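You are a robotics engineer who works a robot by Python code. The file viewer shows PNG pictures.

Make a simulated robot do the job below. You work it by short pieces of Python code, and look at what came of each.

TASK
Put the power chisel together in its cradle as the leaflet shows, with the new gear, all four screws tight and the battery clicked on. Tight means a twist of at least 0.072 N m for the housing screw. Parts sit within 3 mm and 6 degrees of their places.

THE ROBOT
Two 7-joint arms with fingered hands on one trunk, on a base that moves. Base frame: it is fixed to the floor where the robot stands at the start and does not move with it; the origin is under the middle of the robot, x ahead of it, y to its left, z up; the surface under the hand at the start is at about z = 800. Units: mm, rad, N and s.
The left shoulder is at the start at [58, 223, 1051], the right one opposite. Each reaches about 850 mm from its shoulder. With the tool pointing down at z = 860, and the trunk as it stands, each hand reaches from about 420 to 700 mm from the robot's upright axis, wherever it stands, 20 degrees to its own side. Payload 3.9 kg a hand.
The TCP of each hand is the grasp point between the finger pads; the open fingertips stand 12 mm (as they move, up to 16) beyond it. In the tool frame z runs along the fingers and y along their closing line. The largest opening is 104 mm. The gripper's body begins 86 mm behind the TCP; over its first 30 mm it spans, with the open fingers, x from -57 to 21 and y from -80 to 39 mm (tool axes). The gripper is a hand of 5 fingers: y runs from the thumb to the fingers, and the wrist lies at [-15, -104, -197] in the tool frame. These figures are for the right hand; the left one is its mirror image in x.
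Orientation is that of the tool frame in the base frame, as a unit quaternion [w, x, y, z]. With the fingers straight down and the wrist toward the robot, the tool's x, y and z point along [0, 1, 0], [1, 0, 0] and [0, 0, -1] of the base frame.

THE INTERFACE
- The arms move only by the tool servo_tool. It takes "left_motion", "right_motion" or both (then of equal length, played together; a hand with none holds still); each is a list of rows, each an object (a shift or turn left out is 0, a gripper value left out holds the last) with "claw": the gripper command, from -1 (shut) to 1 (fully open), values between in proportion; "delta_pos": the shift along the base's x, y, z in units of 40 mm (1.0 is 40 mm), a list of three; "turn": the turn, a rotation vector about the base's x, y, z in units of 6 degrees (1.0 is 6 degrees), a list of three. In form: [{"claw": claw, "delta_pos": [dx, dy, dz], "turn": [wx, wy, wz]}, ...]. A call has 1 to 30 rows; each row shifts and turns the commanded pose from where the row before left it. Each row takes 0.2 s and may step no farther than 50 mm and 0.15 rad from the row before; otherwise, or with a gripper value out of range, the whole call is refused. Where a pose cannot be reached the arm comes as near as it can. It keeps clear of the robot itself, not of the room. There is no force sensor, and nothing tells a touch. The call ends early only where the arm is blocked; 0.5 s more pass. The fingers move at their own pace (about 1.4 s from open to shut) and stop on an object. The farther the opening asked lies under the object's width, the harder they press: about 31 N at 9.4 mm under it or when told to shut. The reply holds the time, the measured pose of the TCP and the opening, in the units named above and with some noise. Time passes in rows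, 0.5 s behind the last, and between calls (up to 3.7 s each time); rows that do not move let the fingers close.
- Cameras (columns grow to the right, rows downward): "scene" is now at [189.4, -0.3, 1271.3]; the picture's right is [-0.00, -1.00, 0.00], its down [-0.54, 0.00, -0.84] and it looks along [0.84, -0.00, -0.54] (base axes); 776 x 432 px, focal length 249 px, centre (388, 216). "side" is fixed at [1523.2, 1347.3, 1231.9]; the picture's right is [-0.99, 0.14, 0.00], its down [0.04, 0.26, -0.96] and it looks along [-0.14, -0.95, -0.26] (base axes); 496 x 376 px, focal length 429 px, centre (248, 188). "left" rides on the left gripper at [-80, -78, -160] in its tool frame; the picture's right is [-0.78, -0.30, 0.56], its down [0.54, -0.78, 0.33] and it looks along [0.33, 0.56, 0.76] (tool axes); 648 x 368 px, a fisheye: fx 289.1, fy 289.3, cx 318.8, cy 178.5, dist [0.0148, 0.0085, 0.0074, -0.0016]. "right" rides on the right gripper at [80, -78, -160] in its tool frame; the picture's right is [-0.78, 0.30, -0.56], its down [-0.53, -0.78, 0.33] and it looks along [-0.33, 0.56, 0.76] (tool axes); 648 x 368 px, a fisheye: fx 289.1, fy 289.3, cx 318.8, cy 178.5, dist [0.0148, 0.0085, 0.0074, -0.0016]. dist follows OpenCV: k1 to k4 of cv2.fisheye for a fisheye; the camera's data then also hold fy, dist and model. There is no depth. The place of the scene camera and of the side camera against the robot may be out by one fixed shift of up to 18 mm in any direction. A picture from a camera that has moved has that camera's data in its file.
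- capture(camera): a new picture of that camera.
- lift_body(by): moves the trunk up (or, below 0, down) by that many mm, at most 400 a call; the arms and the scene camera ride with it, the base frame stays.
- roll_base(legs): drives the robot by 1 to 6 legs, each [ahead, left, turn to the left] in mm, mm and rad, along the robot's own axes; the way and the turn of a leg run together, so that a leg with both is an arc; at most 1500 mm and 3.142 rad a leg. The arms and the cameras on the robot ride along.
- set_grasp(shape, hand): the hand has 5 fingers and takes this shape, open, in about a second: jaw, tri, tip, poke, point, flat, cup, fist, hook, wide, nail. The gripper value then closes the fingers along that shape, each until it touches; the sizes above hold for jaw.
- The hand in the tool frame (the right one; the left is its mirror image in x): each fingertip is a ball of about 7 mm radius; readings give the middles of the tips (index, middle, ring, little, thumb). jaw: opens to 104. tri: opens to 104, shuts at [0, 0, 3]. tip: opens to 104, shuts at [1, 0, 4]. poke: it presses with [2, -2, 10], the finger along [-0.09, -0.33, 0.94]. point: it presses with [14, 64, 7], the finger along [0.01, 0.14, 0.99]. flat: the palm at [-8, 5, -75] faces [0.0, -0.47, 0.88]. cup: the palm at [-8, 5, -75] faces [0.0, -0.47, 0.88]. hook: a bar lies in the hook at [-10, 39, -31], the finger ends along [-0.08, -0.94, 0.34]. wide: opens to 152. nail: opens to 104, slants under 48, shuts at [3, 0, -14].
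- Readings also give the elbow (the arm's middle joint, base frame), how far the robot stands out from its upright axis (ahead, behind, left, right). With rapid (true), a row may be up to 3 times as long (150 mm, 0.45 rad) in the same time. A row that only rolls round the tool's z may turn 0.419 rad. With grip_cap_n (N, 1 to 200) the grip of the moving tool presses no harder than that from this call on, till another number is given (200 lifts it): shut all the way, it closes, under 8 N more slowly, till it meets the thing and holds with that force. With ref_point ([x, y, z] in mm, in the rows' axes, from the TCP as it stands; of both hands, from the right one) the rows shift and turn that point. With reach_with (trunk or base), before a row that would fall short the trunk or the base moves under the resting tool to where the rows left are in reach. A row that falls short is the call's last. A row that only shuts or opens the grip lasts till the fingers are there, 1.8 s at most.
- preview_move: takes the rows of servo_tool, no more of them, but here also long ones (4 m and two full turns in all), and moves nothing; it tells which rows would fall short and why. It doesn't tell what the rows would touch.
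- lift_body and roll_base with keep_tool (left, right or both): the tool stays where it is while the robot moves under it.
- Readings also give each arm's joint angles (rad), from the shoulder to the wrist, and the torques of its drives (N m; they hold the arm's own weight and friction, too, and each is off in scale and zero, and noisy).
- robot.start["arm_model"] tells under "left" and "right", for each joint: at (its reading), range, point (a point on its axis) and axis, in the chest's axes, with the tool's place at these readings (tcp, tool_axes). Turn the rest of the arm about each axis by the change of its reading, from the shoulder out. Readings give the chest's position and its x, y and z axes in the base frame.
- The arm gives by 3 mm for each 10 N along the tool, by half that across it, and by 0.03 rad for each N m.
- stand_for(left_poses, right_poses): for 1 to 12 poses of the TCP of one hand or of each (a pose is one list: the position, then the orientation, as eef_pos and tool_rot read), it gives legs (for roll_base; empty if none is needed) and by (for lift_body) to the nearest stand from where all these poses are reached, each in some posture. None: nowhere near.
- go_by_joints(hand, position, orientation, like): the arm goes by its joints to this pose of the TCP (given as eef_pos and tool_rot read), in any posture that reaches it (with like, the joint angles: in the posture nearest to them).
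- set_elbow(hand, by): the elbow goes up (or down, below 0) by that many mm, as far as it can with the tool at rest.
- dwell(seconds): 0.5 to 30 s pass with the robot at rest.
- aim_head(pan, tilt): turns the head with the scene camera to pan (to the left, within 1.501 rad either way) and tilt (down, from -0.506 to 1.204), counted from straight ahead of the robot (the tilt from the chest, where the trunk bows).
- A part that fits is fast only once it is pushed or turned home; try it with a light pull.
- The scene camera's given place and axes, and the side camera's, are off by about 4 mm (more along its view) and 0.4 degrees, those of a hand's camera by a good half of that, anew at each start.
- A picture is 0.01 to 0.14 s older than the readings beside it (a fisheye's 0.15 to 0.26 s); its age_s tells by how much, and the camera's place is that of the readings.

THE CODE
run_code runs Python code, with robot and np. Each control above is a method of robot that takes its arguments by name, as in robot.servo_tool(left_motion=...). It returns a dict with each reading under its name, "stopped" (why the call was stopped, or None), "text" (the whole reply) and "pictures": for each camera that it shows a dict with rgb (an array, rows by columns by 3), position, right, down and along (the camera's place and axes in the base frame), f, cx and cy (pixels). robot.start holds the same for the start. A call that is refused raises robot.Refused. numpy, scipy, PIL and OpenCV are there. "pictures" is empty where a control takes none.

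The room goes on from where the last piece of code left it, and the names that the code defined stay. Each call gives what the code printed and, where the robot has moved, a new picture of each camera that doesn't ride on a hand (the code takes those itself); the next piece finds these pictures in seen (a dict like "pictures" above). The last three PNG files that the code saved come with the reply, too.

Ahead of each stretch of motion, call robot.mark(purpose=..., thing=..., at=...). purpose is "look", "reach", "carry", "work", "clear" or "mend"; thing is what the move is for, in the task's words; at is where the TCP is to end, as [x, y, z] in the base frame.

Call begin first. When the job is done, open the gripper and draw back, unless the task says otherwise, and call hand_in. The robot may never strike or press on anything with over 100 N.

Request:
begin()

```text
The code runs in /workdir/runs/start0.
time: 0.0
left_eef_pos: [445.8, 206.5, 1134.9]
left_tool_rot: [0.0, 0.707, 0.707, -0.001]
left_opening: 103.5
left_shape: jaw
left_fingertips: [[-6.0, 58.1, 3.1], [10.4, 59.3, 4.3], [27.9, 60.6, 0.1], [42.5, 56.1, -19.4], [-0.2, -59.5, 2.3]]
left_joint angles: [2.042, 0.785, -0.934, 1.902, 1.456, -2.012, 1.012]
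left_joint torques: [12.57, -1.51, 5.17, -1.84, -0.6, 0.41, 0.01]
left_elbow: [284.0, 444.9, 1134.6]
right_eef_pos: [554.0, -196.5, 1119.8]
right_tool_rot: [-0.001, 0.707, 0.707, -0.001]
right_opening: 103.8
right_shape: jaw
right_fingertips: [[6.4, 57.8, 2.8], [-11.7, 58.6, 3.9], [-28.0, 58.9, -0.1], [-42.4, 57.2, -18.7], [0.3, -59.2, 1.6]]
right_joint angles: [1.953, 0.637, -0.983, 1.576, -1.929, 1.873, -2.36]
right_joint torques: [15.15, 0.22, 3.17, 0.15, -0.78, -0.71, -0.26]
right_elbow: [320.8, -402.6, 1120.8]
trunk travel left (down, up): [-175.0, 216.0]
robot x, y, heading: [0.2, 0.8, -0.001]
stands out: [631.0, 423.0, 522.0, 484.0]
chest position: [19.9, 0.2, 1057.0]
chest axes: [[0.9857, 0.0, -0.1686], [0.0, 1.0, -0.0002], [0.1686, 0.0001, 0.9857]]
head pan, tilt: [-0.005, 0.405]
at 0 s; pictures: scene, side
```

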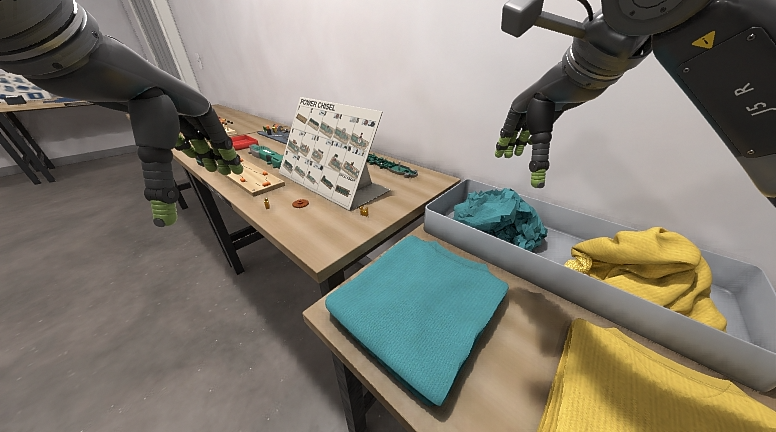

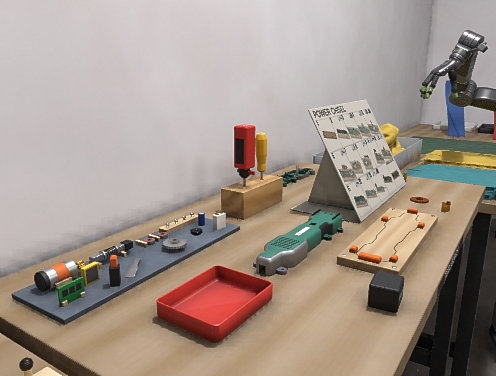

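```python
import numpy as np, cv2, os
from PIL import Image
print(os.getcwd())
print(robot.start.keys())
for k,v in robot.start['pictures'].items():
    print(k, {a:b for a,b in v.items() if a!='rgb'}, v['rgb'].shape)
def up(rgb, name, box=None, s=3):
    im=rgb
    if box is not None:
        im=rgb[box[1]:box[3], box[0]:box[2]]
    im=cv2.resize(im,None,fx=s,fy=s,interpolation=cv2.INTER_CUBIC)
    Image.fromarray(im).save(name)
up(robot.start['pictures']['side']['rgb'],'side.png',s=3)
up(robot.start['pictures']['scene']['rgb'],'scene.png',box=(160,70,470,260),s=5)
print(robot.start['arm_model'])
print([m for m in dir(robot) if not m.startswith('_')])
```

```text
/workdir/runs/start0
dict_keys(['stopped', 'text', 'time', 'left_eef_pos', 'left_tool_rot', 'left_opening', 'left_shape', 'left_fingertips', 'left_joint angles', 'left_joint torques', 'left_elbow', 'right_eef_pos', 'right_tool_rot', 'right_opening', 'right_shape', 'right_fingertips', 'right_joint angles', 'right_joint torques', 'right_elbow', 'trunk travel left (down, up)', 'robot x, y, heading', 'stands out', 'chest position', 'chest axes', 'head pan, tilt', 'pictures', 'arm_model'])
scene {'position': array([ 1.8940e+02, -3.0000e-01,  1.2713e+03]), 'right': array([-0.0049, -1.    ,  0.001 ]), 'down': array([-0.5433,  0.0018, -0.8396]), 'along': array([ 0.8395, -0.0047, -0.5433]), 'f': 248.9, 'cx': 388.0, 'cy': 216.0, 'age_s': 0.024} (432, 776, 3)
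right {'position': array([ 476.1, -118.6, 1279.8]), 'right': array([ 0.2976, -0.776 ,  0.5561]), 'down': array([-0.7759, -0.536 , -0.3328]), 'along': array([ 0.5563, -0.3325, -0.7616]), 'f': 289.1, 'cx': 318.8, 'cy': 178.5, 'fy': 289.3, 'dist': array([ 0.0148,  0.0085,  0.0074, -0.0016]), 'model': 'fisheye', 'age_s': 0.231} (368, 648, 3)
left {'position': array([ 367.7,  125.5, 1296.5]), 'right': array([-0.2977, -0.776 , -0.556 ]), 'down': array([-0.7769,  0.5354, -0.3314]), 'along': array([ 0.5549,  0.3334, -0.7622]), 'f': 289.1, 'cx': 318.8, 'cy': 178.5, 'fy': 289.3, 'dist': array([ 0.0148,  0.0085,  0.0074, -0.0016]), 'model': 'fisheye', 'age_s': 0.234} (368, 648, 3)
side {'position': array([1523.2, 1347.3, 1231.9]), 'right': array([-0.9897,  0.1434,  0.    ]), 'down': array([ 0.0378,  0.2609, -0.9646]), 'along': array([-0.1383, -0.9547, -0.2636]), 'f': 428.9, 'cx': 248.0, 'cy': 188.0, 'age_s': 0.092} (376, 496, 3)
{'left': {'at': [2.04291, 0.78557, -0.93323, 1.90189, 1.4563, -2.01184, 1.01281], 'range': [[-1.15192, 2.96706], [-0.40143, 2.56563], [-2.56563, 2.56563], [0.03491, 2.51327], [-2.86234, 2.86234], [-2.00713, 2.00713], [-3.00197, 3.00197]], 'point': [[37.7, 153.4, 0.4], [37.7, 222.9, 0.4], [99.5, 292.4, 32.1], [248.4, 443.2, 122.0], [263.4, 378.7, 195.2], [266.9, 220.9, 327.1], [306.9, 220.9, 289.4]], 'axis': [[0.0, -1.0, -0.0001], [-0.4566, -0.0001, 0.8897], [-0.6289, -0.7072, -0.3229], [0.7415, -0.4207, -0.5227], [-0.0167, 0.7672, -0.6412], [-0.5817, -0.5291, -0.6178], [-0.7283, 0.0005, 0.6853]], 'slides': [False, False, False, False, False, False, False], 'tcp': [403.2, 205.8, 150.4], 'tool_axes': [[0.0008, 1.0, 0.0001], [0.9856, -0.0008, 0.1692], [0.1692, -0.0001, -0.9856]]}, 'right': {'at': [1.95302, 0.63652, -0.98332, 1.57568, -1.92929, 1.87326, -2.36038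], 'range': [[-1.15192, 2.96706], [-0.40143, 2.56563], [-2.56563, 2.56563], [0.03491, 2.51327], [-2.86234, 2.86234], [-2.00713, 2.00713], [-3.00197, 3.00197]], 'point': [[37.7, -153.7, 0.3], [37.7, -223.2, 0.3], [111.0, -281.6, 29.9], [286.9, -404.6, 113.1], [325.8, -351.3, 186.7], [376.6, -213.1, 330.2], [416.7, -213.1, 292.5]], 'axis': [[0.0, -1.0, -0.0001], [0.375, 0.0001, -0.927], [0.7455, -0.5944, 0.3015], [-0.6175, -0.4458, 0.648], [0.2472, 0.6721, 0.698], [-0.4825, 0.7101, -0.5129], [0.7285, 0.0002, -0.6851]], 'slides': [False, False, False, False, False, False, False], 'tcp': [513.0, -198.1, 153.5], 'tool_axes': [[-0.0001, 1.0, 0.0002], [0.9855, 0.0001, 0.1695], [0.1695, 0.0002, -0.9855]]}}
['Refused', 'start']
at 0 s; pictures: side.png, scene.png
```

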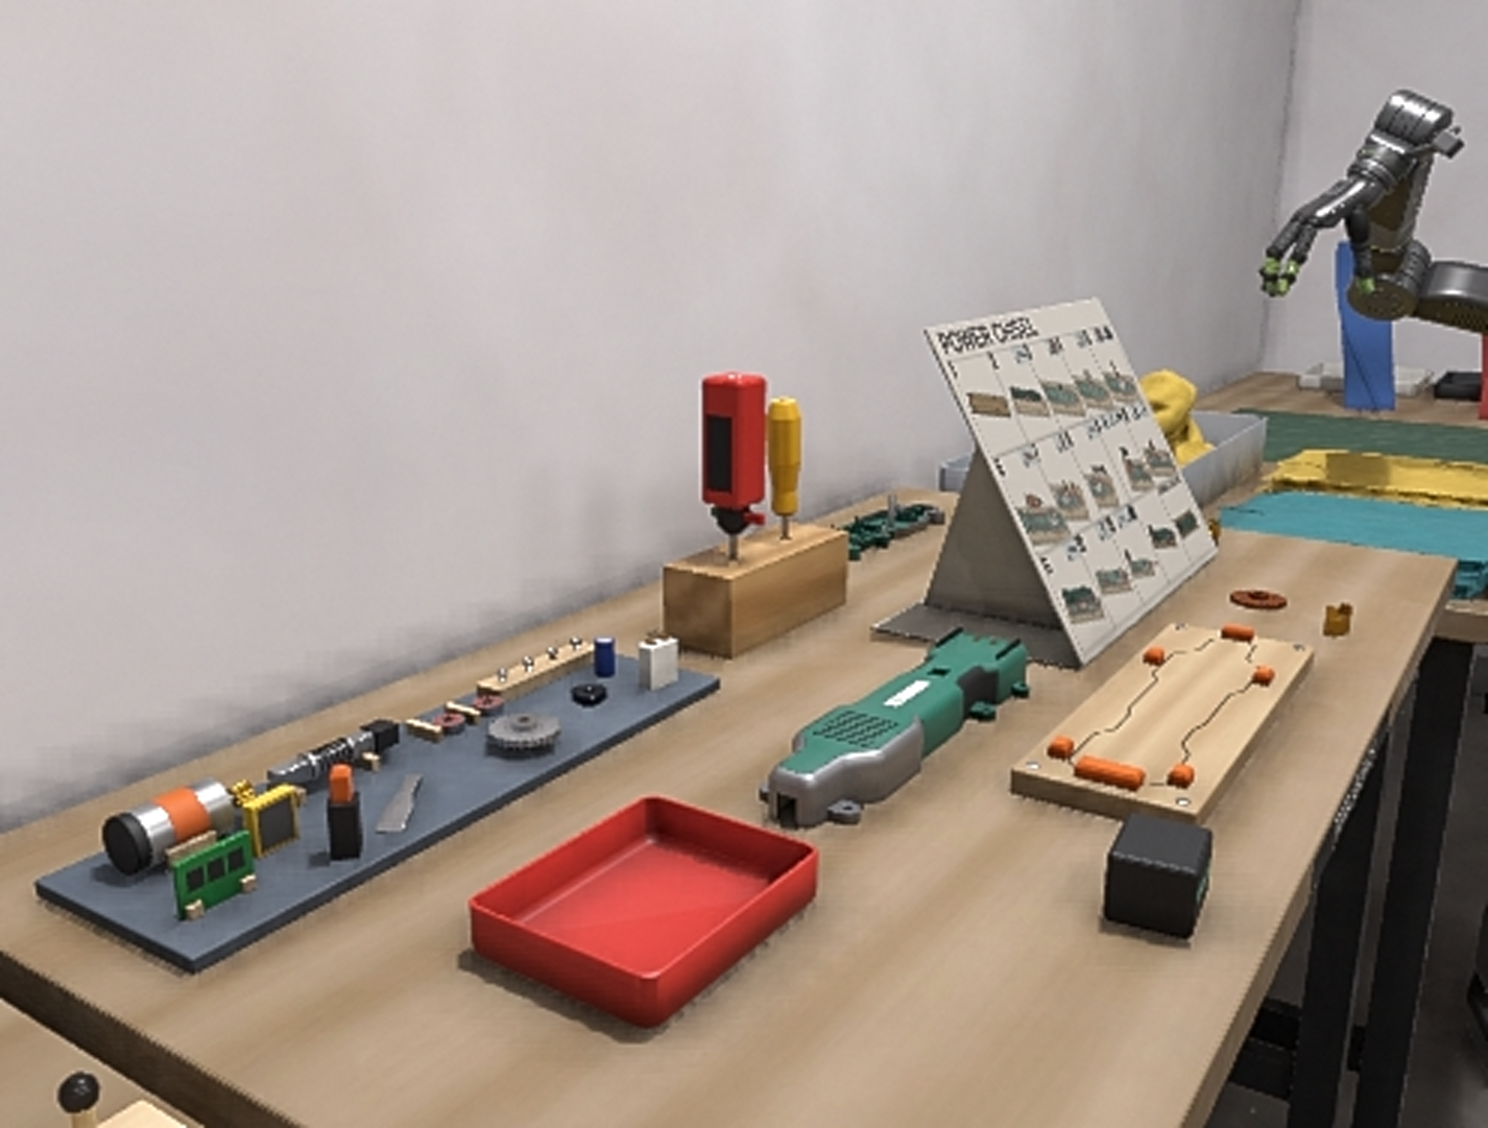

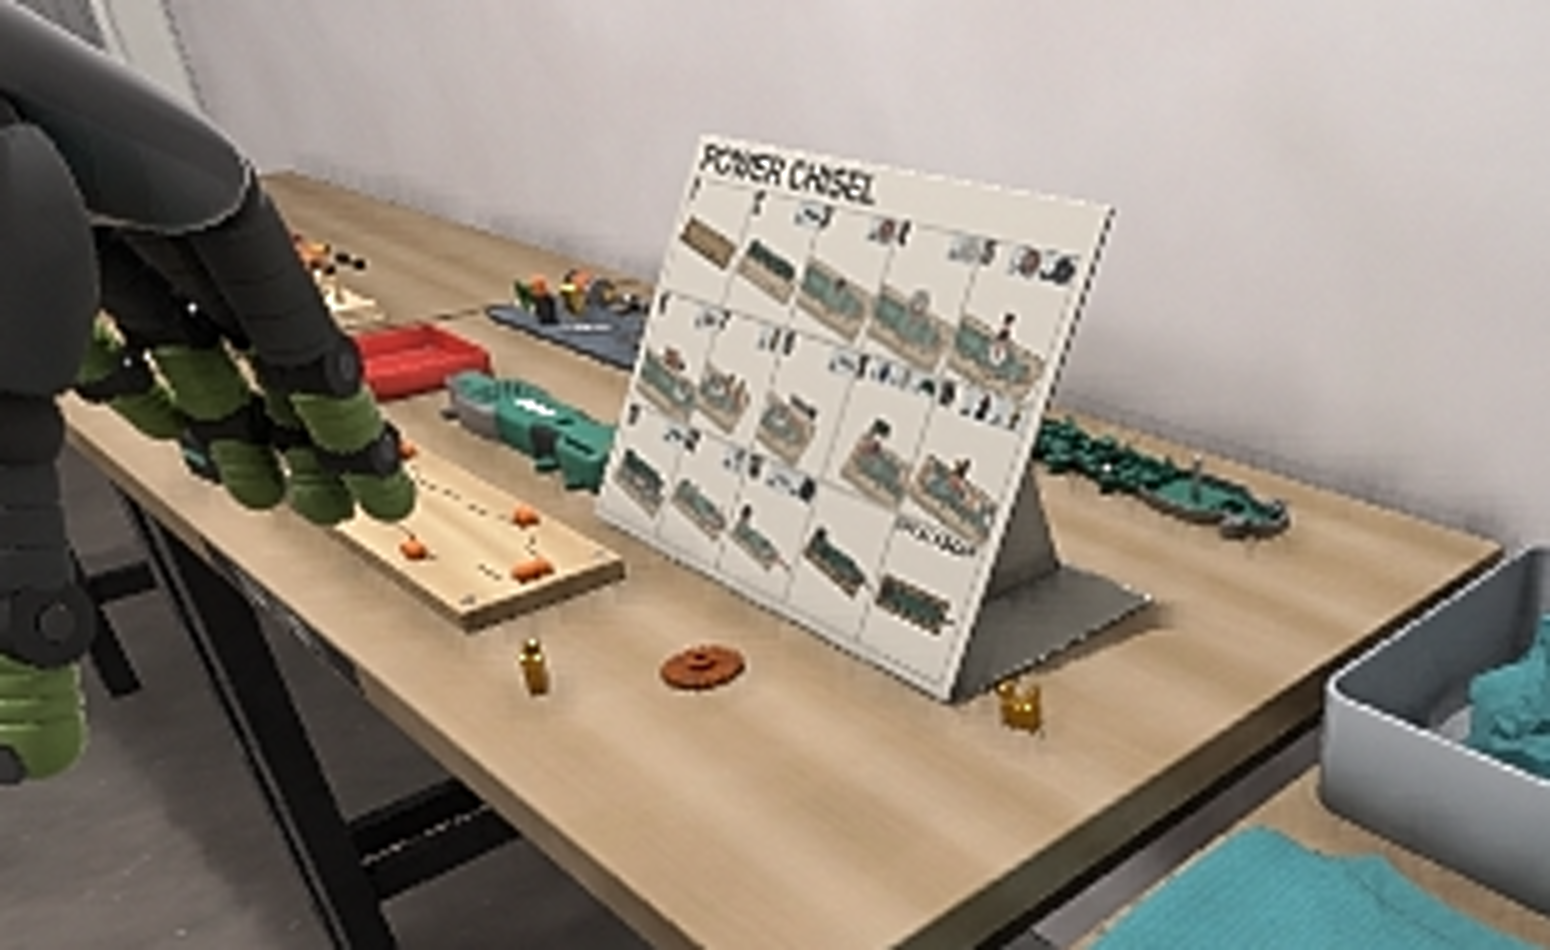

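```python
import time
def ray(p,u,v):
    u=np.atleast_1d(np.asarray(u,float)); v=np.atleast_1d(np.asarray(v,float))
    if p.get('model')=='fisheye':
        x=(u-p['cx'])/p['f']; y=(v-p['cy'])/p['fy']
        td=np.hypot(x,y); th=td.copy(); k=p['dist']
        for _ in range(20):
            t2=th*th
            f=th*(1+k[0]*t2+k[1]*t2**2+k[2]*t2**3+k[3]*t2**4)-td
            df=1+3*k[0]*t2+5*k[1]*t2**2+7*k[2]*t2**3+9*k[3]*t2**4
            th=th-f/df
        s=np.where(td>1e-9,np.sin(th)/np.maximum(td,1e-9),1)
        d=np.stack([x*s,y*s,np.cos(th)],-1)
    else:
        d=np.stack([(u-p['cx'])/p['f'],(v-p['cy'])/p['f'],np.ones_like(u)],-1)
    R=np.stack([p['right'],p['down'],p['along']])
    d=d@R
    d/=np.linalg.norm(d,axis=-1,keepdims=True)
    return d[0] if len(d)==1 else d
def proj(p,P):
    P=np.asarray(P,float)
    R=np.stack([p['right'],p['down'],p['along']])
    c=(P-p['position'])@R.T
    if p.get('model')=='fisheye':
        r=np.hypot(c[...,0],c[...,1]); th=np.arctan2(r,c[...,2]); k=p['dist']; t2=th*th
        td=th*(1+k[0]*t2+k[1]*t2**2+k[2]*t2**3+k[3]*t2**4)
        s=td/np.maximum(r,1e-9)
        return np.stack([p['cx']+p['f']*c[...,0]*s,p['cy']+p['fy']*c[...,1]*s],-1)
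    z=np.where(c[...,2]>1e-6,c[...,2],1e-6)
    return np.stack([p['cx']+p['f']*c[...,0]/z,p['cy']+p['f']*c[...,1]/z],-1)
def onz(p,u,v,z):
    d=ray(p,u,v); t=(z-p['position'][2])/d[...,2]
    return p['position']+d*np.asarray(t)[...,None]
def tri(obs):
    A=np.zeros((3,3)); b=np.zeros(3)
    for p,u,v in obs:
        d=ray(p,u,v); M=np.eye(3)-np.outer(d,d); A+=M; b+=M@p['position']
    X=np.linalg.solve(A,b)
    return X,[np.round(proj(p,X)-[u,v],1) for p,u,v in obs]
np.set_printoptions(precision=1,suppress=True,linewidth=160)
S0=robot.start['pictures']
sc=S0['scene']; sd=S0['side']
print('gear',tri([(sc,160+703/5,70+665/5),(sd,1258/3,598/3)]))
print('leaflet top l',tri([(sc,160+703/5,70+136/5),(sd,925/3,330/3)]))
print('leaflet top r',tri([(sc,160+1113/5,70+208/5),(sd,1098/3,297/3)]))
print('leaflet bot l',tri([(sc,160+597/5,70+515/5),(sd,1080/3,665/3)]))
print('corner',tri([(sc,319,275),(sd,1458/3,560/3)]))
for n,(u,v) in dict(c1=(319,275),c2=(460,178),e=(172,150),o1=(303,313),o2=(423,225),o3=(425,432)).items():
    print(n,onz(sc,u,v,800))
for n,(u,v) in dict(c1=(1458/3,560/3),e1=(1200/3,1128/3),e2=(0,950/3),e3=(300/3,1128/3),b=(0,835/3),b2=(880/3,490/3)).items():
    print(n,onz(sd,u,v,800))
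up(S0['left']['rgb'],'l.png',s=2);up(S0['right']['rgb'],'r.png',s=2)
```

```text
gear (array([876.2, 270.7, 879.7]), [array([ 0.6, -0.9]), array([0.9, 0.8])])
leaflet top l (array([1226.8,  325.1, 1138.4]), [array([-0. , -0.5]), array([0.1, 0.7])])
leaflet top r (array([ 945.2,   10.6, 1140.2]), [array([ 0.2, -1.6]), array([0.2, 1.3])])
leaflet bot l (array([1115.4,  424.2,  879.7]), [array([ 0.4, -0.7]), array([0.9, 1.1])])
corner (array([575.5, 144.8, 872.2]), [array([ 1.1, -1.1]), array([1. , 0.5])])
c1 [641.3 172.9 800. ]
c2 [1235.8 -334.6  800. ]
e [1637.3 1264.1  800. ]
o1 [530.1 182.4 800. ]
o2 [ 862.6 -119.7  800. ]
o3 [325.5 -56.6 800. ]
c1 [ 383.6 -104.4  800. ]
e1 [1225.9  850.5  800. ]
e2 [1871.  598.  800.]
e3 [1661.5  787.4  800. ]
b [1932.1  438.   800. ]
b2 [1014.6 -633.6  800. ]
at 0 s; pictures: l.png, r.png
```

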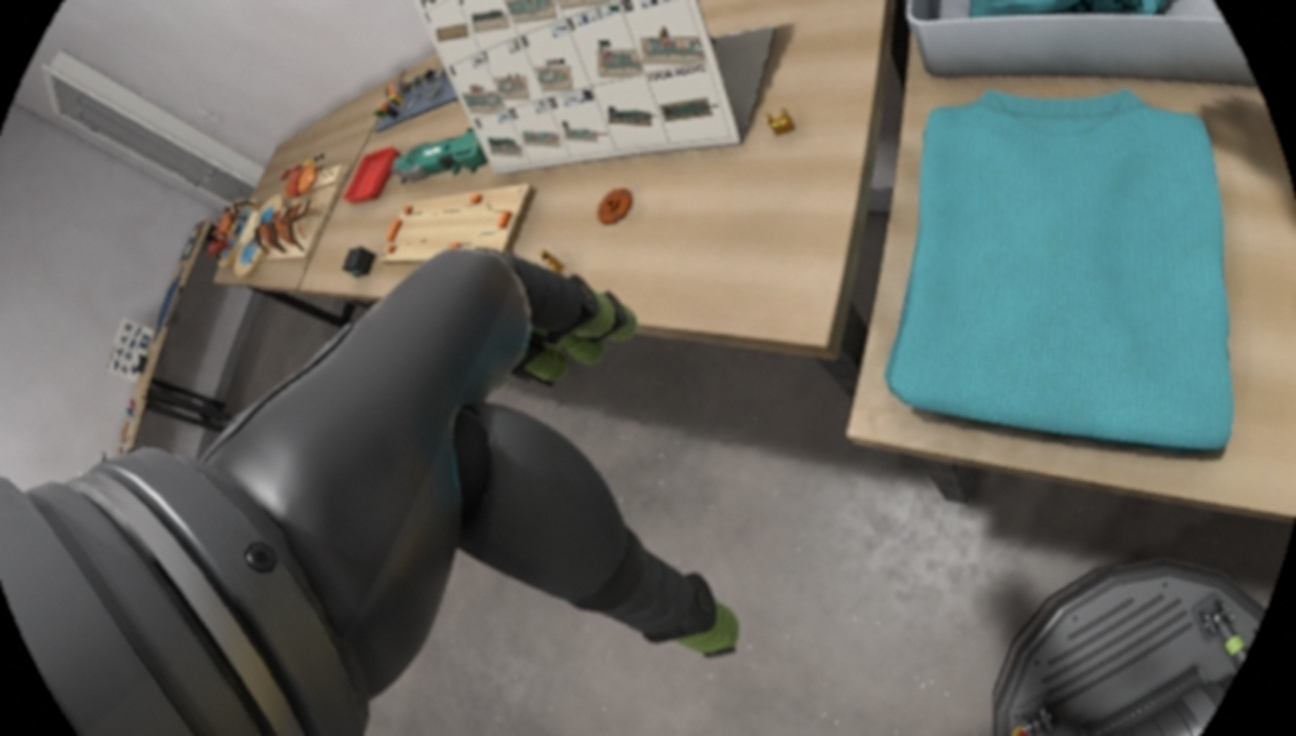

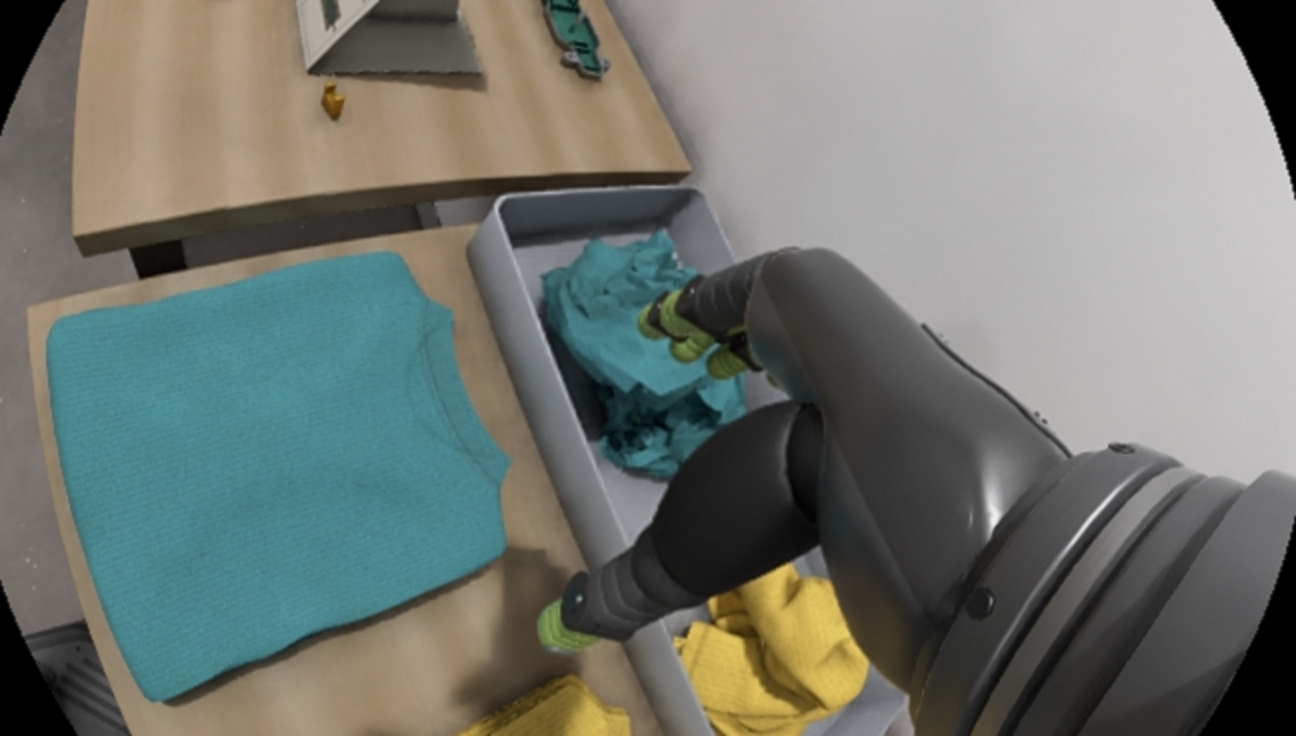

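```python
ZT=875
L=S0['left']; Rr=S0['right']
for n,(u,v) in dict(c1=(319,275),c2=(460,178),e=(172,150)).items():
    print(n,onz(sc,u,v,ZT))
for n,(u,v) in dict(c1=(1458/3,560/3),e1=(1200/3,1128/3),e2=(0,950/3),e3=(300/3,1128/3),b=(0,835/3),b2=(880/3,490/3)).items():
    print(n,onz(sd,u,v,ZT))
for n,(u,v) in dict(c1=(831,347),e=(640,325),e2=(300,289)).items():
    print('L',n,onz(L,u/2,v/2,ZT))
for n,(u,v) in dict(c1=(75,237),c2=(692,171)).items():
    print('R',n,onz(Rr,u/2,v/2,ZT))
print('corner',tri([(L,831/2,347/2),(Rr,75/2,237/2),(sc,319,275)]))
for z in (150,250,300):
  print(z,[onz(L,u/2,v/2,z) for u,v in [(995,700),(1040,610),(1110,565),(1200,570),(1255,610)]])
```

```text
c1 [569.4 145.4 875. ]
c2 [1069.3 -281.4  875. ]
e [1406.9 1062.9  875. ]
c1 [581.5 147.7 875. ]
e1 [1277.5  936.8  875. ]
e2 [1810.6  728.1  875. ]
e3 [1637.5  884.6  875. ]
b [1861.1  595.9  875. ]
b2 [1102.9 -289.6  875. ]
L c1 [574.4 149.7 875. ]
L e [704.8 295.3 875. ]
L e2 [1390.6 1052.1  875. ]
R c1 [578.6 142.2 875. ]
R c2 [1049.  -274.4  875. ]
corner (array([581.5, 150.3, 862.1]), [array([-0.2, -0.4]), array([-0.1,  0.3]), array([-0.1,  0.1])])
150 [array([142.6, 220. , 150. ]), array([253.5,  79.9, 150. ]), array([257.6, -68.9, 150. ]), array([ 157.5, -210. ,  150. ]), array([  38.1, -266.8,  150. ])]
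250 [array([162.3, 211.8, 250. ]), array([263.5,  83.9, 250. ]), array([267.2, -52. , 250. ]), array([ 175.8, -180.8,  250. ]), array([  66.8, -232.6,  250. ])]
300 [array([172.1, 207.7, 300. ]), array([268.4,  85.9, 300. ]), array([272. , -43.5, 300. ]), array([ 185. , -166.1,  300. ]), array([  81.2, -215.4,  300. ])]
at 0 s; pictures: none, as the robot has not moved
```

```python
ZT=868
O=np.array([580.,148.]); ang=np.radians(47.9)
U=np.array([np.cos(ang),np.sin(ang)]); W=np.array([np.sin(ang),-np.cos(ang)])
# table frame: X into the table, Y to the left
def toT(P):
    P=np.asarray(P,float); d=P[...,:2]-O
    return np.stack([d@W,d@U,P[...,2]],-1)
def toB(T):
    T=np.asarray(T,float)
    xy=O+T[...,0:1]*W+T[...,1:2]*U
    return np.concatenate([xy,T[...,2:3]],-1)
for n,(u,v,h) in dict(cr1=(1012,770,15),cr2=(1195,818,15),cr3=(1312,648,15),cr4=(1175,622,15),bat=(1150,930,0),lidn=(785,825,0),lide=(1000,690,0),red=(650,1025,0),red2=(472,950,0),tray1=(195,970,0),tray2=(37,893,0),tray3=(720,688,0),blk=(730,657,0),blk2=(665,645,0),blk3=(846,600,0),gear=(523,745,8),motor=(170,850,8),low1=(850,555,0),low2=(940,520,0),og=(1258,600,0),br=(1337,633,0)).items():
    print(n,toT(onz(sd,u/3,v/3,ZT+h)))
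for n,(u,v,h) in dict(low1=(1040,450,5),low2=(1285,525,5),br1=(537,690,0),br2=(1022,722,0),og=(703,668,3),cr3=(468,615,15),cr4=(622,560,15),ls=(1155,600,0),lb=(950,700,0)).items():
    print(n,toT(onz(sc,160+u/5,70+v/5,ZT+h)))
print('R',toT(onz(Rr,595/2,72/2,ZT+5)))
print(toT([0,0,0]))
```

```text
cr1 [180.4 786.  883. ]
cr2 [ 62.8 789.7 883. ]
cr3 [ 68.1 418.9 883. ]
cr4 [182.8 411.2 883. ]
bat [ 53.8 903.5 868. ]
lidn [277.1 908.6 868. ]
lide [259.5 617.2 868. ]
red [ 221.6 1114.8  868. ]
red2 [ 336.  1115.7  868. ]
tray1 [ 437.5 1205.5  868. ]
tray2 [ 577.7 1209.1  868. ]
tray3 [445.7 736.8 868. ]
blk [480.8 671.5 868. ]
blk2 [545.7 677.2 868. ]
blk3 [481.2 471.4 868. ]
gear [483.6 920.9 876. ]
motor [ 547.5 1147.   876. ]
low1 [561.7 320.1 868. ]
low2 [552.2 112.4 868. ]
og [148.2 248.  868. ]
br [ 65.2 315.  868. ]
low1 [555.1 415.6 873. ]
low2 [567.4 151.7 873. ]
br1 [ 56.2 355.5 868. ]
br2 [233.5 102.1 868. ]
og [138.3 297.4 871. ]
cr3 [ 62.2 457.  883. ]
cr4 [175. 460. 883.]
ls [408.3 148.8 868. ]
lb [221.2 153.7 868. ]
R [550.  151.9 873. ]
[-331.1 -498.7    0. ]
at 0 s; pictures: none, as the robot has not moved
```

```python
p0=np.array(robot.start['left_eef_pos'])
for tgt in [(700,223,890),(740,223,890),(780,223,890),(820,223,890),(860,223,890),(900,223,890),(400,223,890),(350,223,890),(300,223,890)]:
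    d=(np.array(tgt)-p0)/40
    try:
        r=robot.preview_move(left_motion=[{'delta_pos':list(d)}])
        print(tgt,r['text'])
    except Exception as e: print(tgt,'ERR',e)
    r=robot.stand_for(left_poses=[list(tgt)+[0,0.7071,0.7071,0]])
    print('   ',r['text'])
print(r.keys())
```

```text
(700, 223, 890) every row is in reach
left fingertips at the last pose, as now bent (base frame): [[757.0, 216.0, 889.0], [758.0, 233.0, 888.0], [759.0, 250.0, 892.0], [756.0, 265.0, 911.0], [640.0, 223.0, 890.0]]
    legs: [[75.0, 0.0, 0.0]]
by: 0.0
(740, 223, 890) every row is in reach
left fingertips at the last pose, as now bent (base frame): [[797.0, 216.0, 889.0], [798.0, 233.0, 888.0], [799.0, 250.0, 892.0], [796.0, 265.0, 911.0], [680.0, 223.0, 890.0]]
    legs: [[75.0, 0.0, 0.0]]
by: 0.0
(780, 223, 890) every row is in reach
left fingertips at the last pose, as now bent (base frame): [[837.0, 216.0, 889.0], [838.0, 233.0, 888.0], [839.0, 250.0, 892.0], [836.0, 265.0, 911.0], [720.0, 223.0, 890.0]]
    legs: [[150.0, 0.0, 0.0]]
by: 0.0
(820, 223, 890) left hand would fall short: row 1 (row 1: the arm is stretched; short by 35.0 mm and 0.0 rad; the last pose is in reach with the trunk moved by -100.0 mm; with reach_with the robot looks for a place from which the rows are in reach)
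left fingertips at the last pose, as now bent (base frame): [[877.0, 216.0, 889.0], [878.0, 233.0, 888.0], [879.0, 250.0, 892.0], [876.0, 265.0, 911.0], [760.0, 223.0, 890.0]]
    legs: [[150.0, 0.0, 0.0]]
by: 0.0
(860, 223, 890) left hand would fall short: row 1 (row 1: the arm is stretched; short by 83.0 mm and 0.0 rad; no clear posture reaches the last pose from here; it does with the base 100.0 mm ahead and 0.0 to the left and the trunk moved by -150.0; with reach_with the robot looks for a place from which the rows are in reach)
left fingertips at the last pose, as now bent (base frame): [[917.0, 216.0, 889.0], [918.0, 233.0, 888.0], [919.0, 250.0, 892.0], [916.0, 265.0, 911.0], [800.0, 223.0, 890.0]]
    legs: [[225.0, 75.0, 0.0]]
by: 0.0
(900, 223, 890) left hand would fall short: row 1 (row 1: the arm is stretched; short by 130.0 mm and 0.0 rad; no clear posture reaches the last pose from here; it does with the base 200.0 mm ahead and 0.0 to the left; with reach_with the robot looks for a place from which the rows are in reach)
left fingertips at the last pose, as now bent (base frame): [[957.0, 216.0, 889.0], [958.0, 233.0, 888.0], [959.0, 250.0, 892.0], [956.0, 265.0, 911.0], [840.0, 223.0, 890.0]]
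    legs: [[225.0, 0.0, 0.0], [0.0, 0.0, -0.262]]
by: 0.0
(400, 223, 890) every row is in reach
left fingertips at the last pose, as now bent (base frame): [[457.0, 216.0, 889.0], [458.0, 233.0, 888.0], [459.0, 250.0, 892.0], [456.0, 265.0, 911.0], [340.0, 223.0, 890.0]]
    legs: []
by: 0.0
(350, 223, 890) left hand would fall short: row 1 (row 1: joint 4 at its end (1 is at the shoulder); short by 68.0 mm and 0.0 rad; the last pose is in reach with the trunk moved by -150.0 mm; with reach_with the robot looks for a place from which the rows are in reach)
left fingertips at the last pose, as now bent (base frame): [[407.0, 216.0, 889.0], [408.0, 233.0, 888.0], [409.0, 250.0, 892.0], [406.0, 265.0, 911.0], [290.0, 223.0, 890.0]]
    legs: [[-75.0, 0.0, 0.0]]
by: 0.0
(300, 223, 890) left hand would fall short: row 1 (row 1: joint 4 at its end (1 is at the shoulder); short by 109.0 mm and 0.0 rad; the last pose is in reach with the trunk moved by -150.0 mm; with reach_with the robot looks for a place from which the rows are in reach)
left fingertips at the last pose, as now bent (base frame): [[357.0, 216.0, 889.0], [358.0, 233.0, 888.0], [359.0, 250.0, 892.0], [356.0, 265.0, 911.0], [240.0, 223.0, 890.0]]
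    legs: []
by: 200.0
dict_keys(['stopped', 'text', 'legs', 'by', 'pictures'])
at 0 s; pictures: scene, side
```

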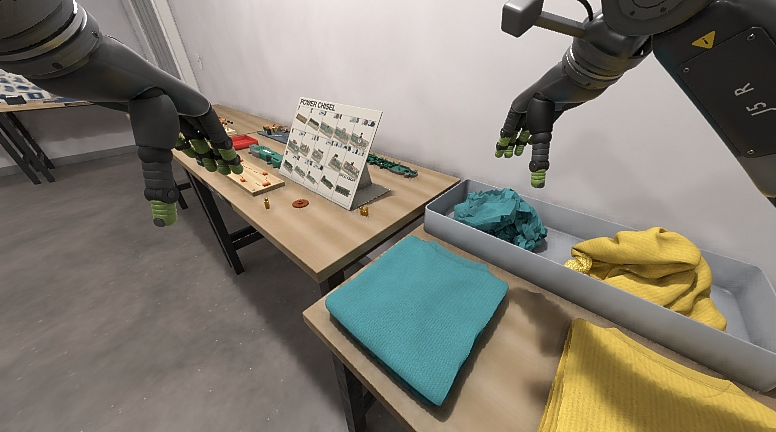

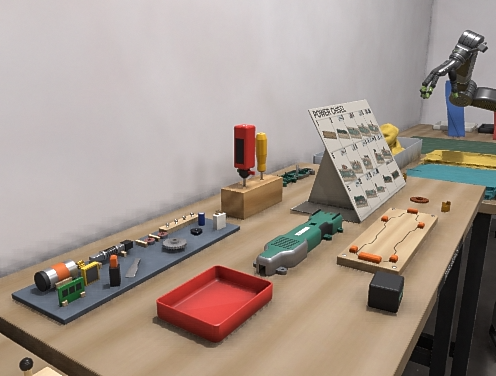

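```python
from scipy.spatial.transform import Rotation as Rot
ST=dict(robot.start)
LOG=[]
def upd(r):
    global ST
    for k,v in r.items():
        if k not in('pictures','text'): ST[k]=v
    LOG.append({k:v for k,v in r.items() if k not in('pictures','text')})
    if r.get('stopped'): print('STOPPED:',r['stopped'])
    return r
TH=ang-np.pi/2   # heading that faces the table
def base_leg(xy,h):
    x,y,h0=ST['robot x, y, heading']
    d=np.array(xy)-[x,y]; c,s=np.cos(h0),np.sin(h0)
    d=np.array([c*d[0]+s*d[1],-s*d[0]+c*d[1]]); w=h-h0
    if abs(w)<1e-6: return [d[0],d[1],0.]
    V=np.array([[np.sin(w),-(1-np.cos(w))],[1-np.cos(w),np.sin(w)]])/w
    v=np.linalg.solve(V,d); return [float(v[0]),float(v[1]),float(w)]
tg=toB([-360,360,0])
leg=base_leg(tg[:2],TH); print(tg,leg)
robot.mark(purpose='look',thing='leaflet',at=[float(x) for x in toB([194,164,1120])])
r=upd(robot.roll_base(legs=[leg])); print(r['text'])
```

```text
[554.2 656.5   0. ] [287.569016374775, 829.5394057949106, -0.7337836150896128]
time: 4.8
left_eef_pos: [1022.6, 510.7, 1135.9]
left_tool_rot: [-0.001, 0.912, 0.409, 0.0]
left_opening: 103.5
left_shape: jaw
left_fingertips: [[-6.0, 58.1, 3.1], [10.4, 59.3, 4.3], [27.9, 60.6, 0.1], [42.5, 56.1, -19.4], [-0.2, -59.5, 2.3]]
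left_joint angles: [2.042, 0.785, -0.934, 1.901, 1.457, -2.012, 1.012]
left_joint torques: [11.77, -0.89, 4.58, -2.24, -0.7, 0.44, -0.06]
left_elbow: [1060.6, 793.0, 1136.0]
right_eef_pos: [834.1, 136.9, 1120.8]
right_tool_rot: [0.0, 0.912, 0.411, 0.0]
right_opening: 103.8
right_shape: jaw
right_fingertips: [[6.4, 57.8, 2.8], [-11.7, 58.6, 3.9], [-28.0, 58.9, -0.1], [-42.4, 57.2, -18.7], [0.3, -59.2, 1.6]]
right_joint angles: [1.953, 0.637, -0.983, 1.574, -1.929, 1.874, -2.36]
right_joint torques: [14.52, -0.62, 3.33, -0.15, -0.85, -0.73, -0.34]
right_elbow: [528.0, 137.5, 1119.3]
trunk travel left (down, up): [-175.0, 216.0]
robot x, y, heading: [548.0, 653.3, -0.721]
stands out: [630.0, 424.0, 521.0, 485.0]
chest position: [566.1, 638.6, 1057.6]
chest axes: [[0.738, -0.6535, -0.1684], [0.663, 0.7486, 0.0004], [0.1258, -0.1119, 0.9857]]
head pan, tilt: [-0.005, 0.405]
at 5 s; pictures: scene, side
```

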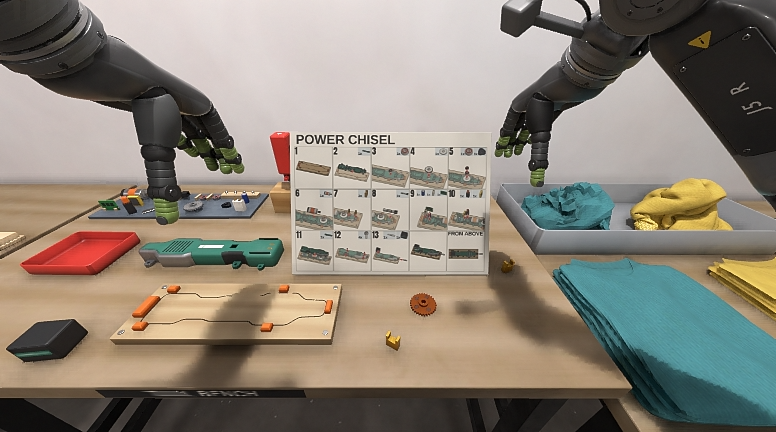

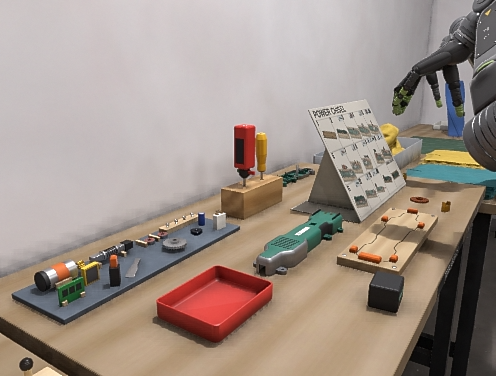

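```python
PIC={}
def cap(cam,n=4,name=None):
    ps=[]
    for i in range(n):
        r=robot.capture(camera=cam); ps.append(r['pictures'][cam])
    p=dict(ps[-1])
    for k in('position','right','down','along'):
        p[k]=np.mean([q[k] for q in ps],0)
    p['rgb']=np.clip(np.mean([q['rgb'].astype(np.float32) for q in ps],0)+.5,0,255).astype(np.uint8)
    p['stack']=[q['rgb'] for q in ps]
    p['st']={k:v for k,v in ST.items() if k!='arm_model'}
    if name: PIC[name]=p
    return p
t=time.time()
s1=cap('scene',8,'s1'); print(time.time()-t)
r=robot.capture(camera='right'); print(r.keys(), r['text'])
l1=cap('left',4,'l1'); r1=cap('right',4,'r1')
print([np.abs(a.astype(int)-s1['rgb']).mean() for a in s1['stack']])
up(s1['rgb'],'a.png',box=(285,125,495,280),s=7)
up(l1['rgb'],'b.png',s=2);up(r1['rgb'],'c.png',s=2)
```

```text
4.266185760498047
dict_keys(['stopped', 'text', 'taken', 'pictures']) taken
[np.float64(0.5231491424844088), np.float64(0.523621452208222), np.float64(0.5239346681303296), np.float64(0.5226967194858089), np.float64(0.5240917732595138), np.float64(0.5217938621611302), np.float64(0.5222104890543464), np.float64(0.5235906277841416)]
at 5 s; pictures: a.png, b.png, c.png
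```

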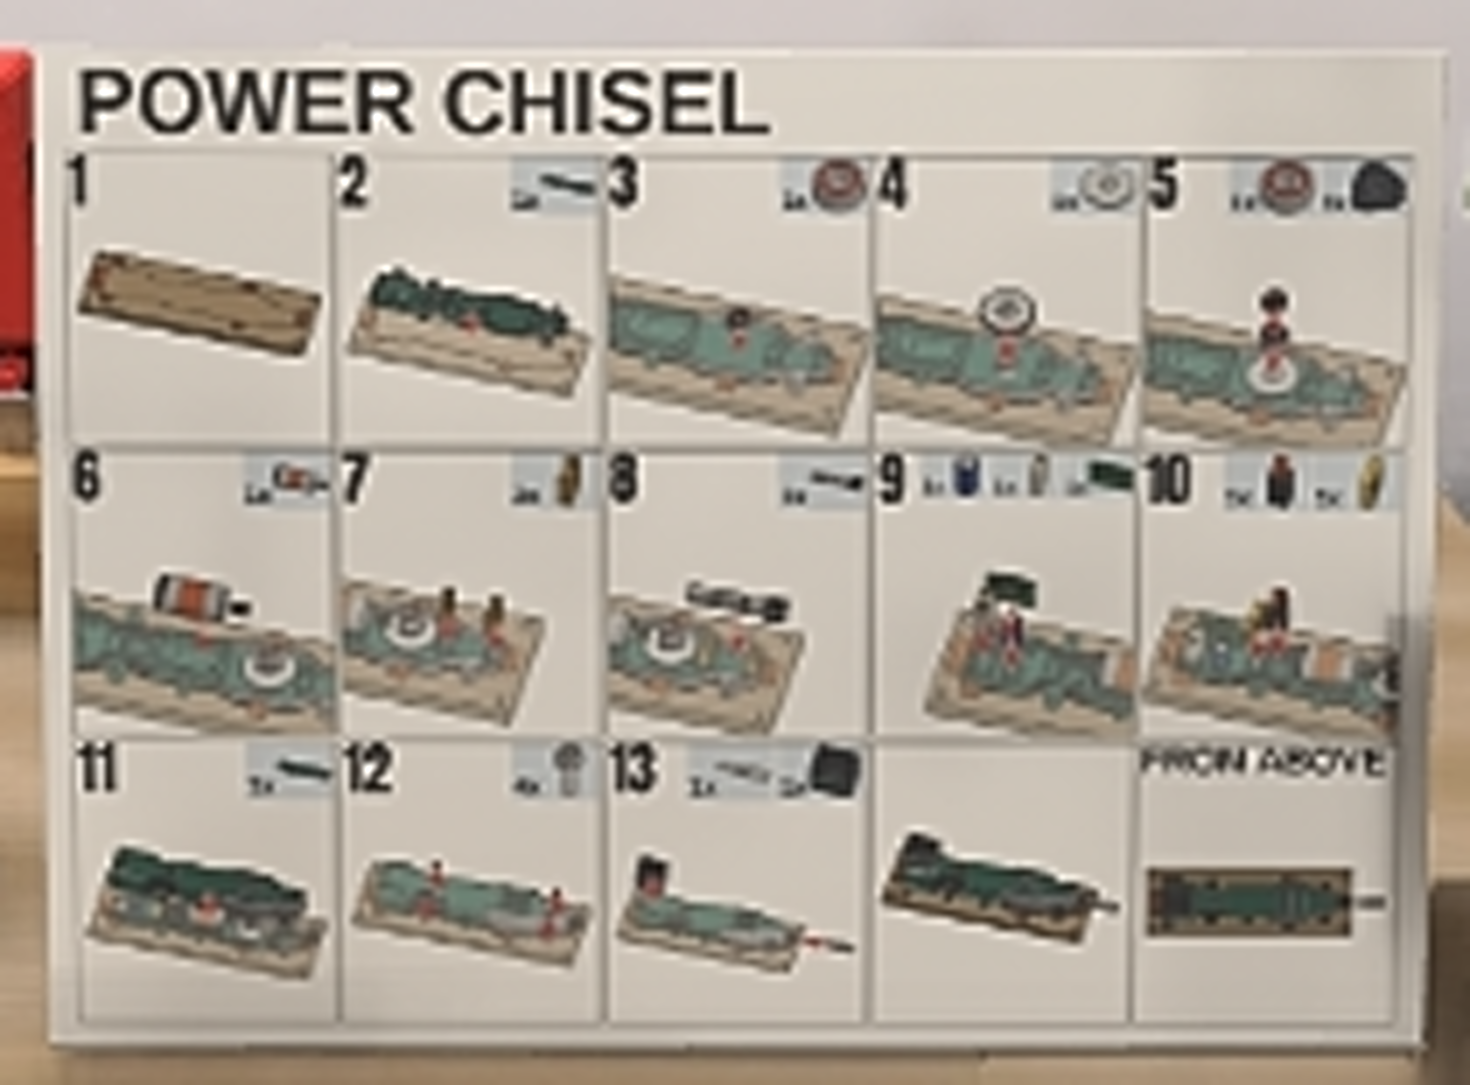

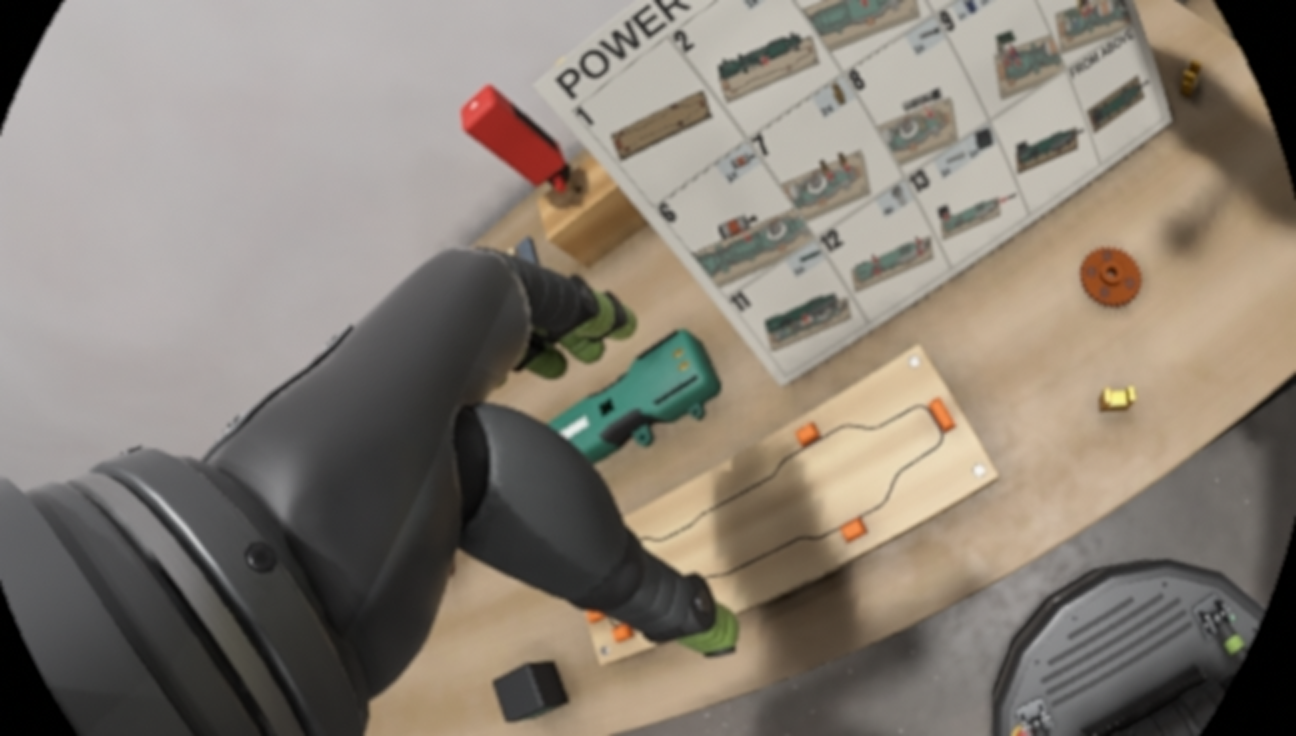

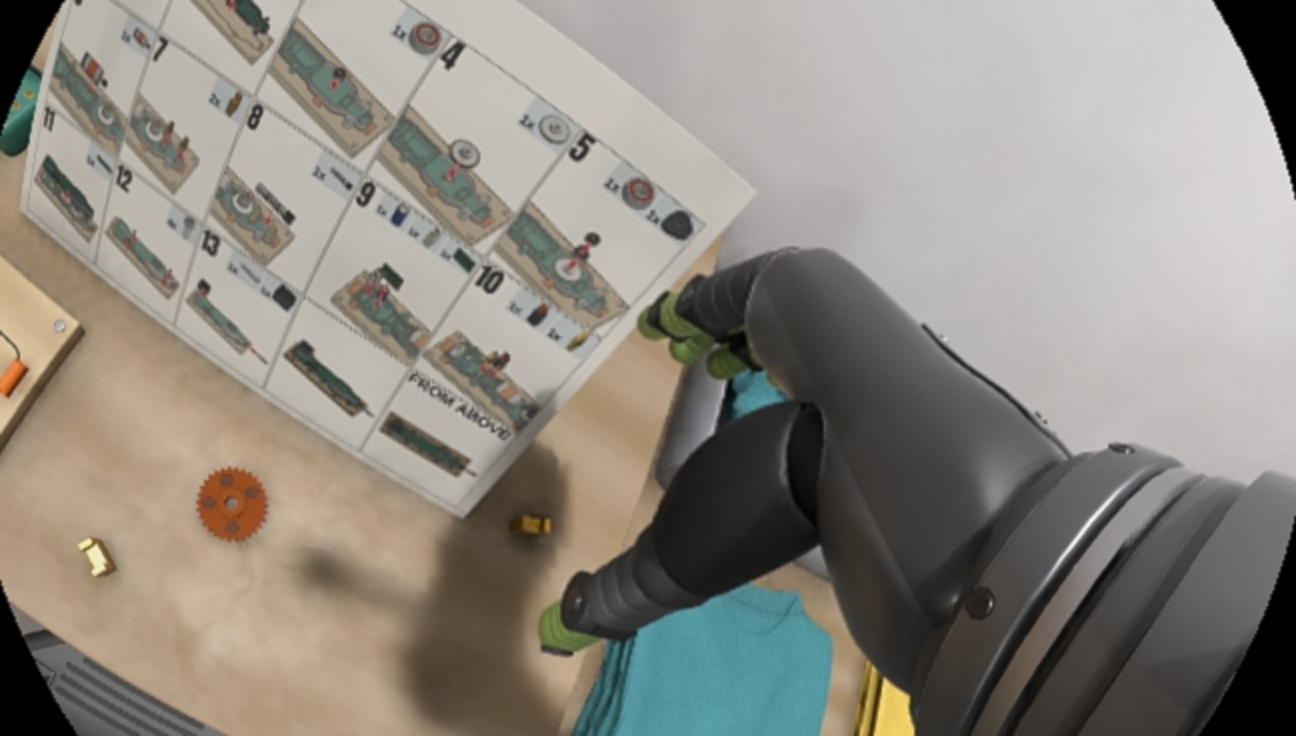

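```python
Rbt=np.array([[W[0],U[0],0],[W[1],U[1],0],[0,0,1.]])  # table axes in base
def picT(p):
    q=dict(p); q['position']=toT(p['position'])
    for k in('right','down','along'):
        q[k]=Rbt.T@np.asarray(p[k])
    M=np.stack([q['right'],q['down'],q['along']]); u,_,vt=np.linalg.svd(M); M=u@vt
    q['right'],q['down'],q['along']=M
    return q
for k in list(PIC): PIC[k]=picT(PIC[k])
PIC['s0']=picT(S0['scene']);PIC['l0']=picT(S0['left']);PIC['r0']=picT(S0['right'])
_cap=cap
def cap(cam,n=3,name=None):
    p=picT(_cap(cam,n)); p['cam']=cam; del p['stack']
    if name: PIC[name]=p
    return p
d1=cap('side',8,'d1')
def ortho(p,z,x0,x1,y0,y1,s=3,grid=20,lab=True):
    # top view: up = +X, left = +Y
    xs=x1-(np.arange(int((x1-x0)*s))+.5)/s; ys=y1-(np.arange(int((y1-y0)*s))+.5)/s
    X,Y=np.meshgrid(xs,ys,indexing='ij'); P=np.stack([X,Y,np.full_like(X,z)],-1)
    uv=proj(p,P).astype(np.float32)
    im=cv2.remap(p['rgb'],uv[...,0]+PO,uv[...,1]+PO,cv2.INTER_CUBIC)
    if grid:
        for x in np.arange(np.ceil(x0/grid)*grid,x1,grid):
            r=int((x1-x)*s); cv2.line(im,(0,r),(8,r),(0,0,255),1); cv2.putText(im,str(int(x)),(10,r+4),0,.4,(0,0,255),1)
            for y in np.arange(np.ceil(y0/grid)*grid,y1,grid): cv2.circle(im,(int((y1-y)*s),r),1,(0,255,255),-1)
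        for y in np.arange(np.ceil(y0/grid)*grid,y1,grid):
            c=int((y1-y)*s); cv2.line(im,(c,0),(c,8),(0,0,255),1); cv2.putText(im,str(int(y)),(c-12,20),0,.4,(0,0,255),1)
    return im
PO=-0.5
def save(im,name): Image.fromarray(im).save(name)
a=ortho(PIC['s1'],877,-20,260,80,980,s=1.6,grid=40);b=ortho(PIC['l1'],877,-20,260,80,980,s=1.6,grid=40);c=ortho(PIC['r1'],877,-20,260,80,980,s=1.6,grid=40)
save(np.vstack([a,b,c]),'a.png')
print(tri([(PIC['s1'],423.5,301),(PIC['l1'],1110/2,273/2),(PIC['r1'],232/2,504/2),(PIC['s0'],160+703/5,70+660/5)]))
print(tri([(PIC['s1'],334,291),(PIC['l1'],915/2,362/2),(PIC['r1'],59/2,326/2)]))
print(tri([(PIC['s1'],488.5,274),(PIC['l1'],1171/2,122/2),(PIC['r1'],462/2,517/2),(PIC['s0'],160+950/5,70+700/5)]))
```

```text
(array([137.2, 292. , 878.7]), [array([-0.9,  1.1]), array([ 1.1, -2.4]), array([-1.3, -0.7]), array([0.2, 0.2])])
(array([162.9, 461.8, 879.1]), [array([ 1.4, -0.2]), array([-0.9,  0.8]), array([-0.6, -0.2])])
(array([211.7, 145.4, 873.9]), [array([-1.8,  1.1]), array([-0. , -2.9]), array([1.3, 0.5]), array([-0.7,  0.5])])
at 5 s; pictures: a.png
```

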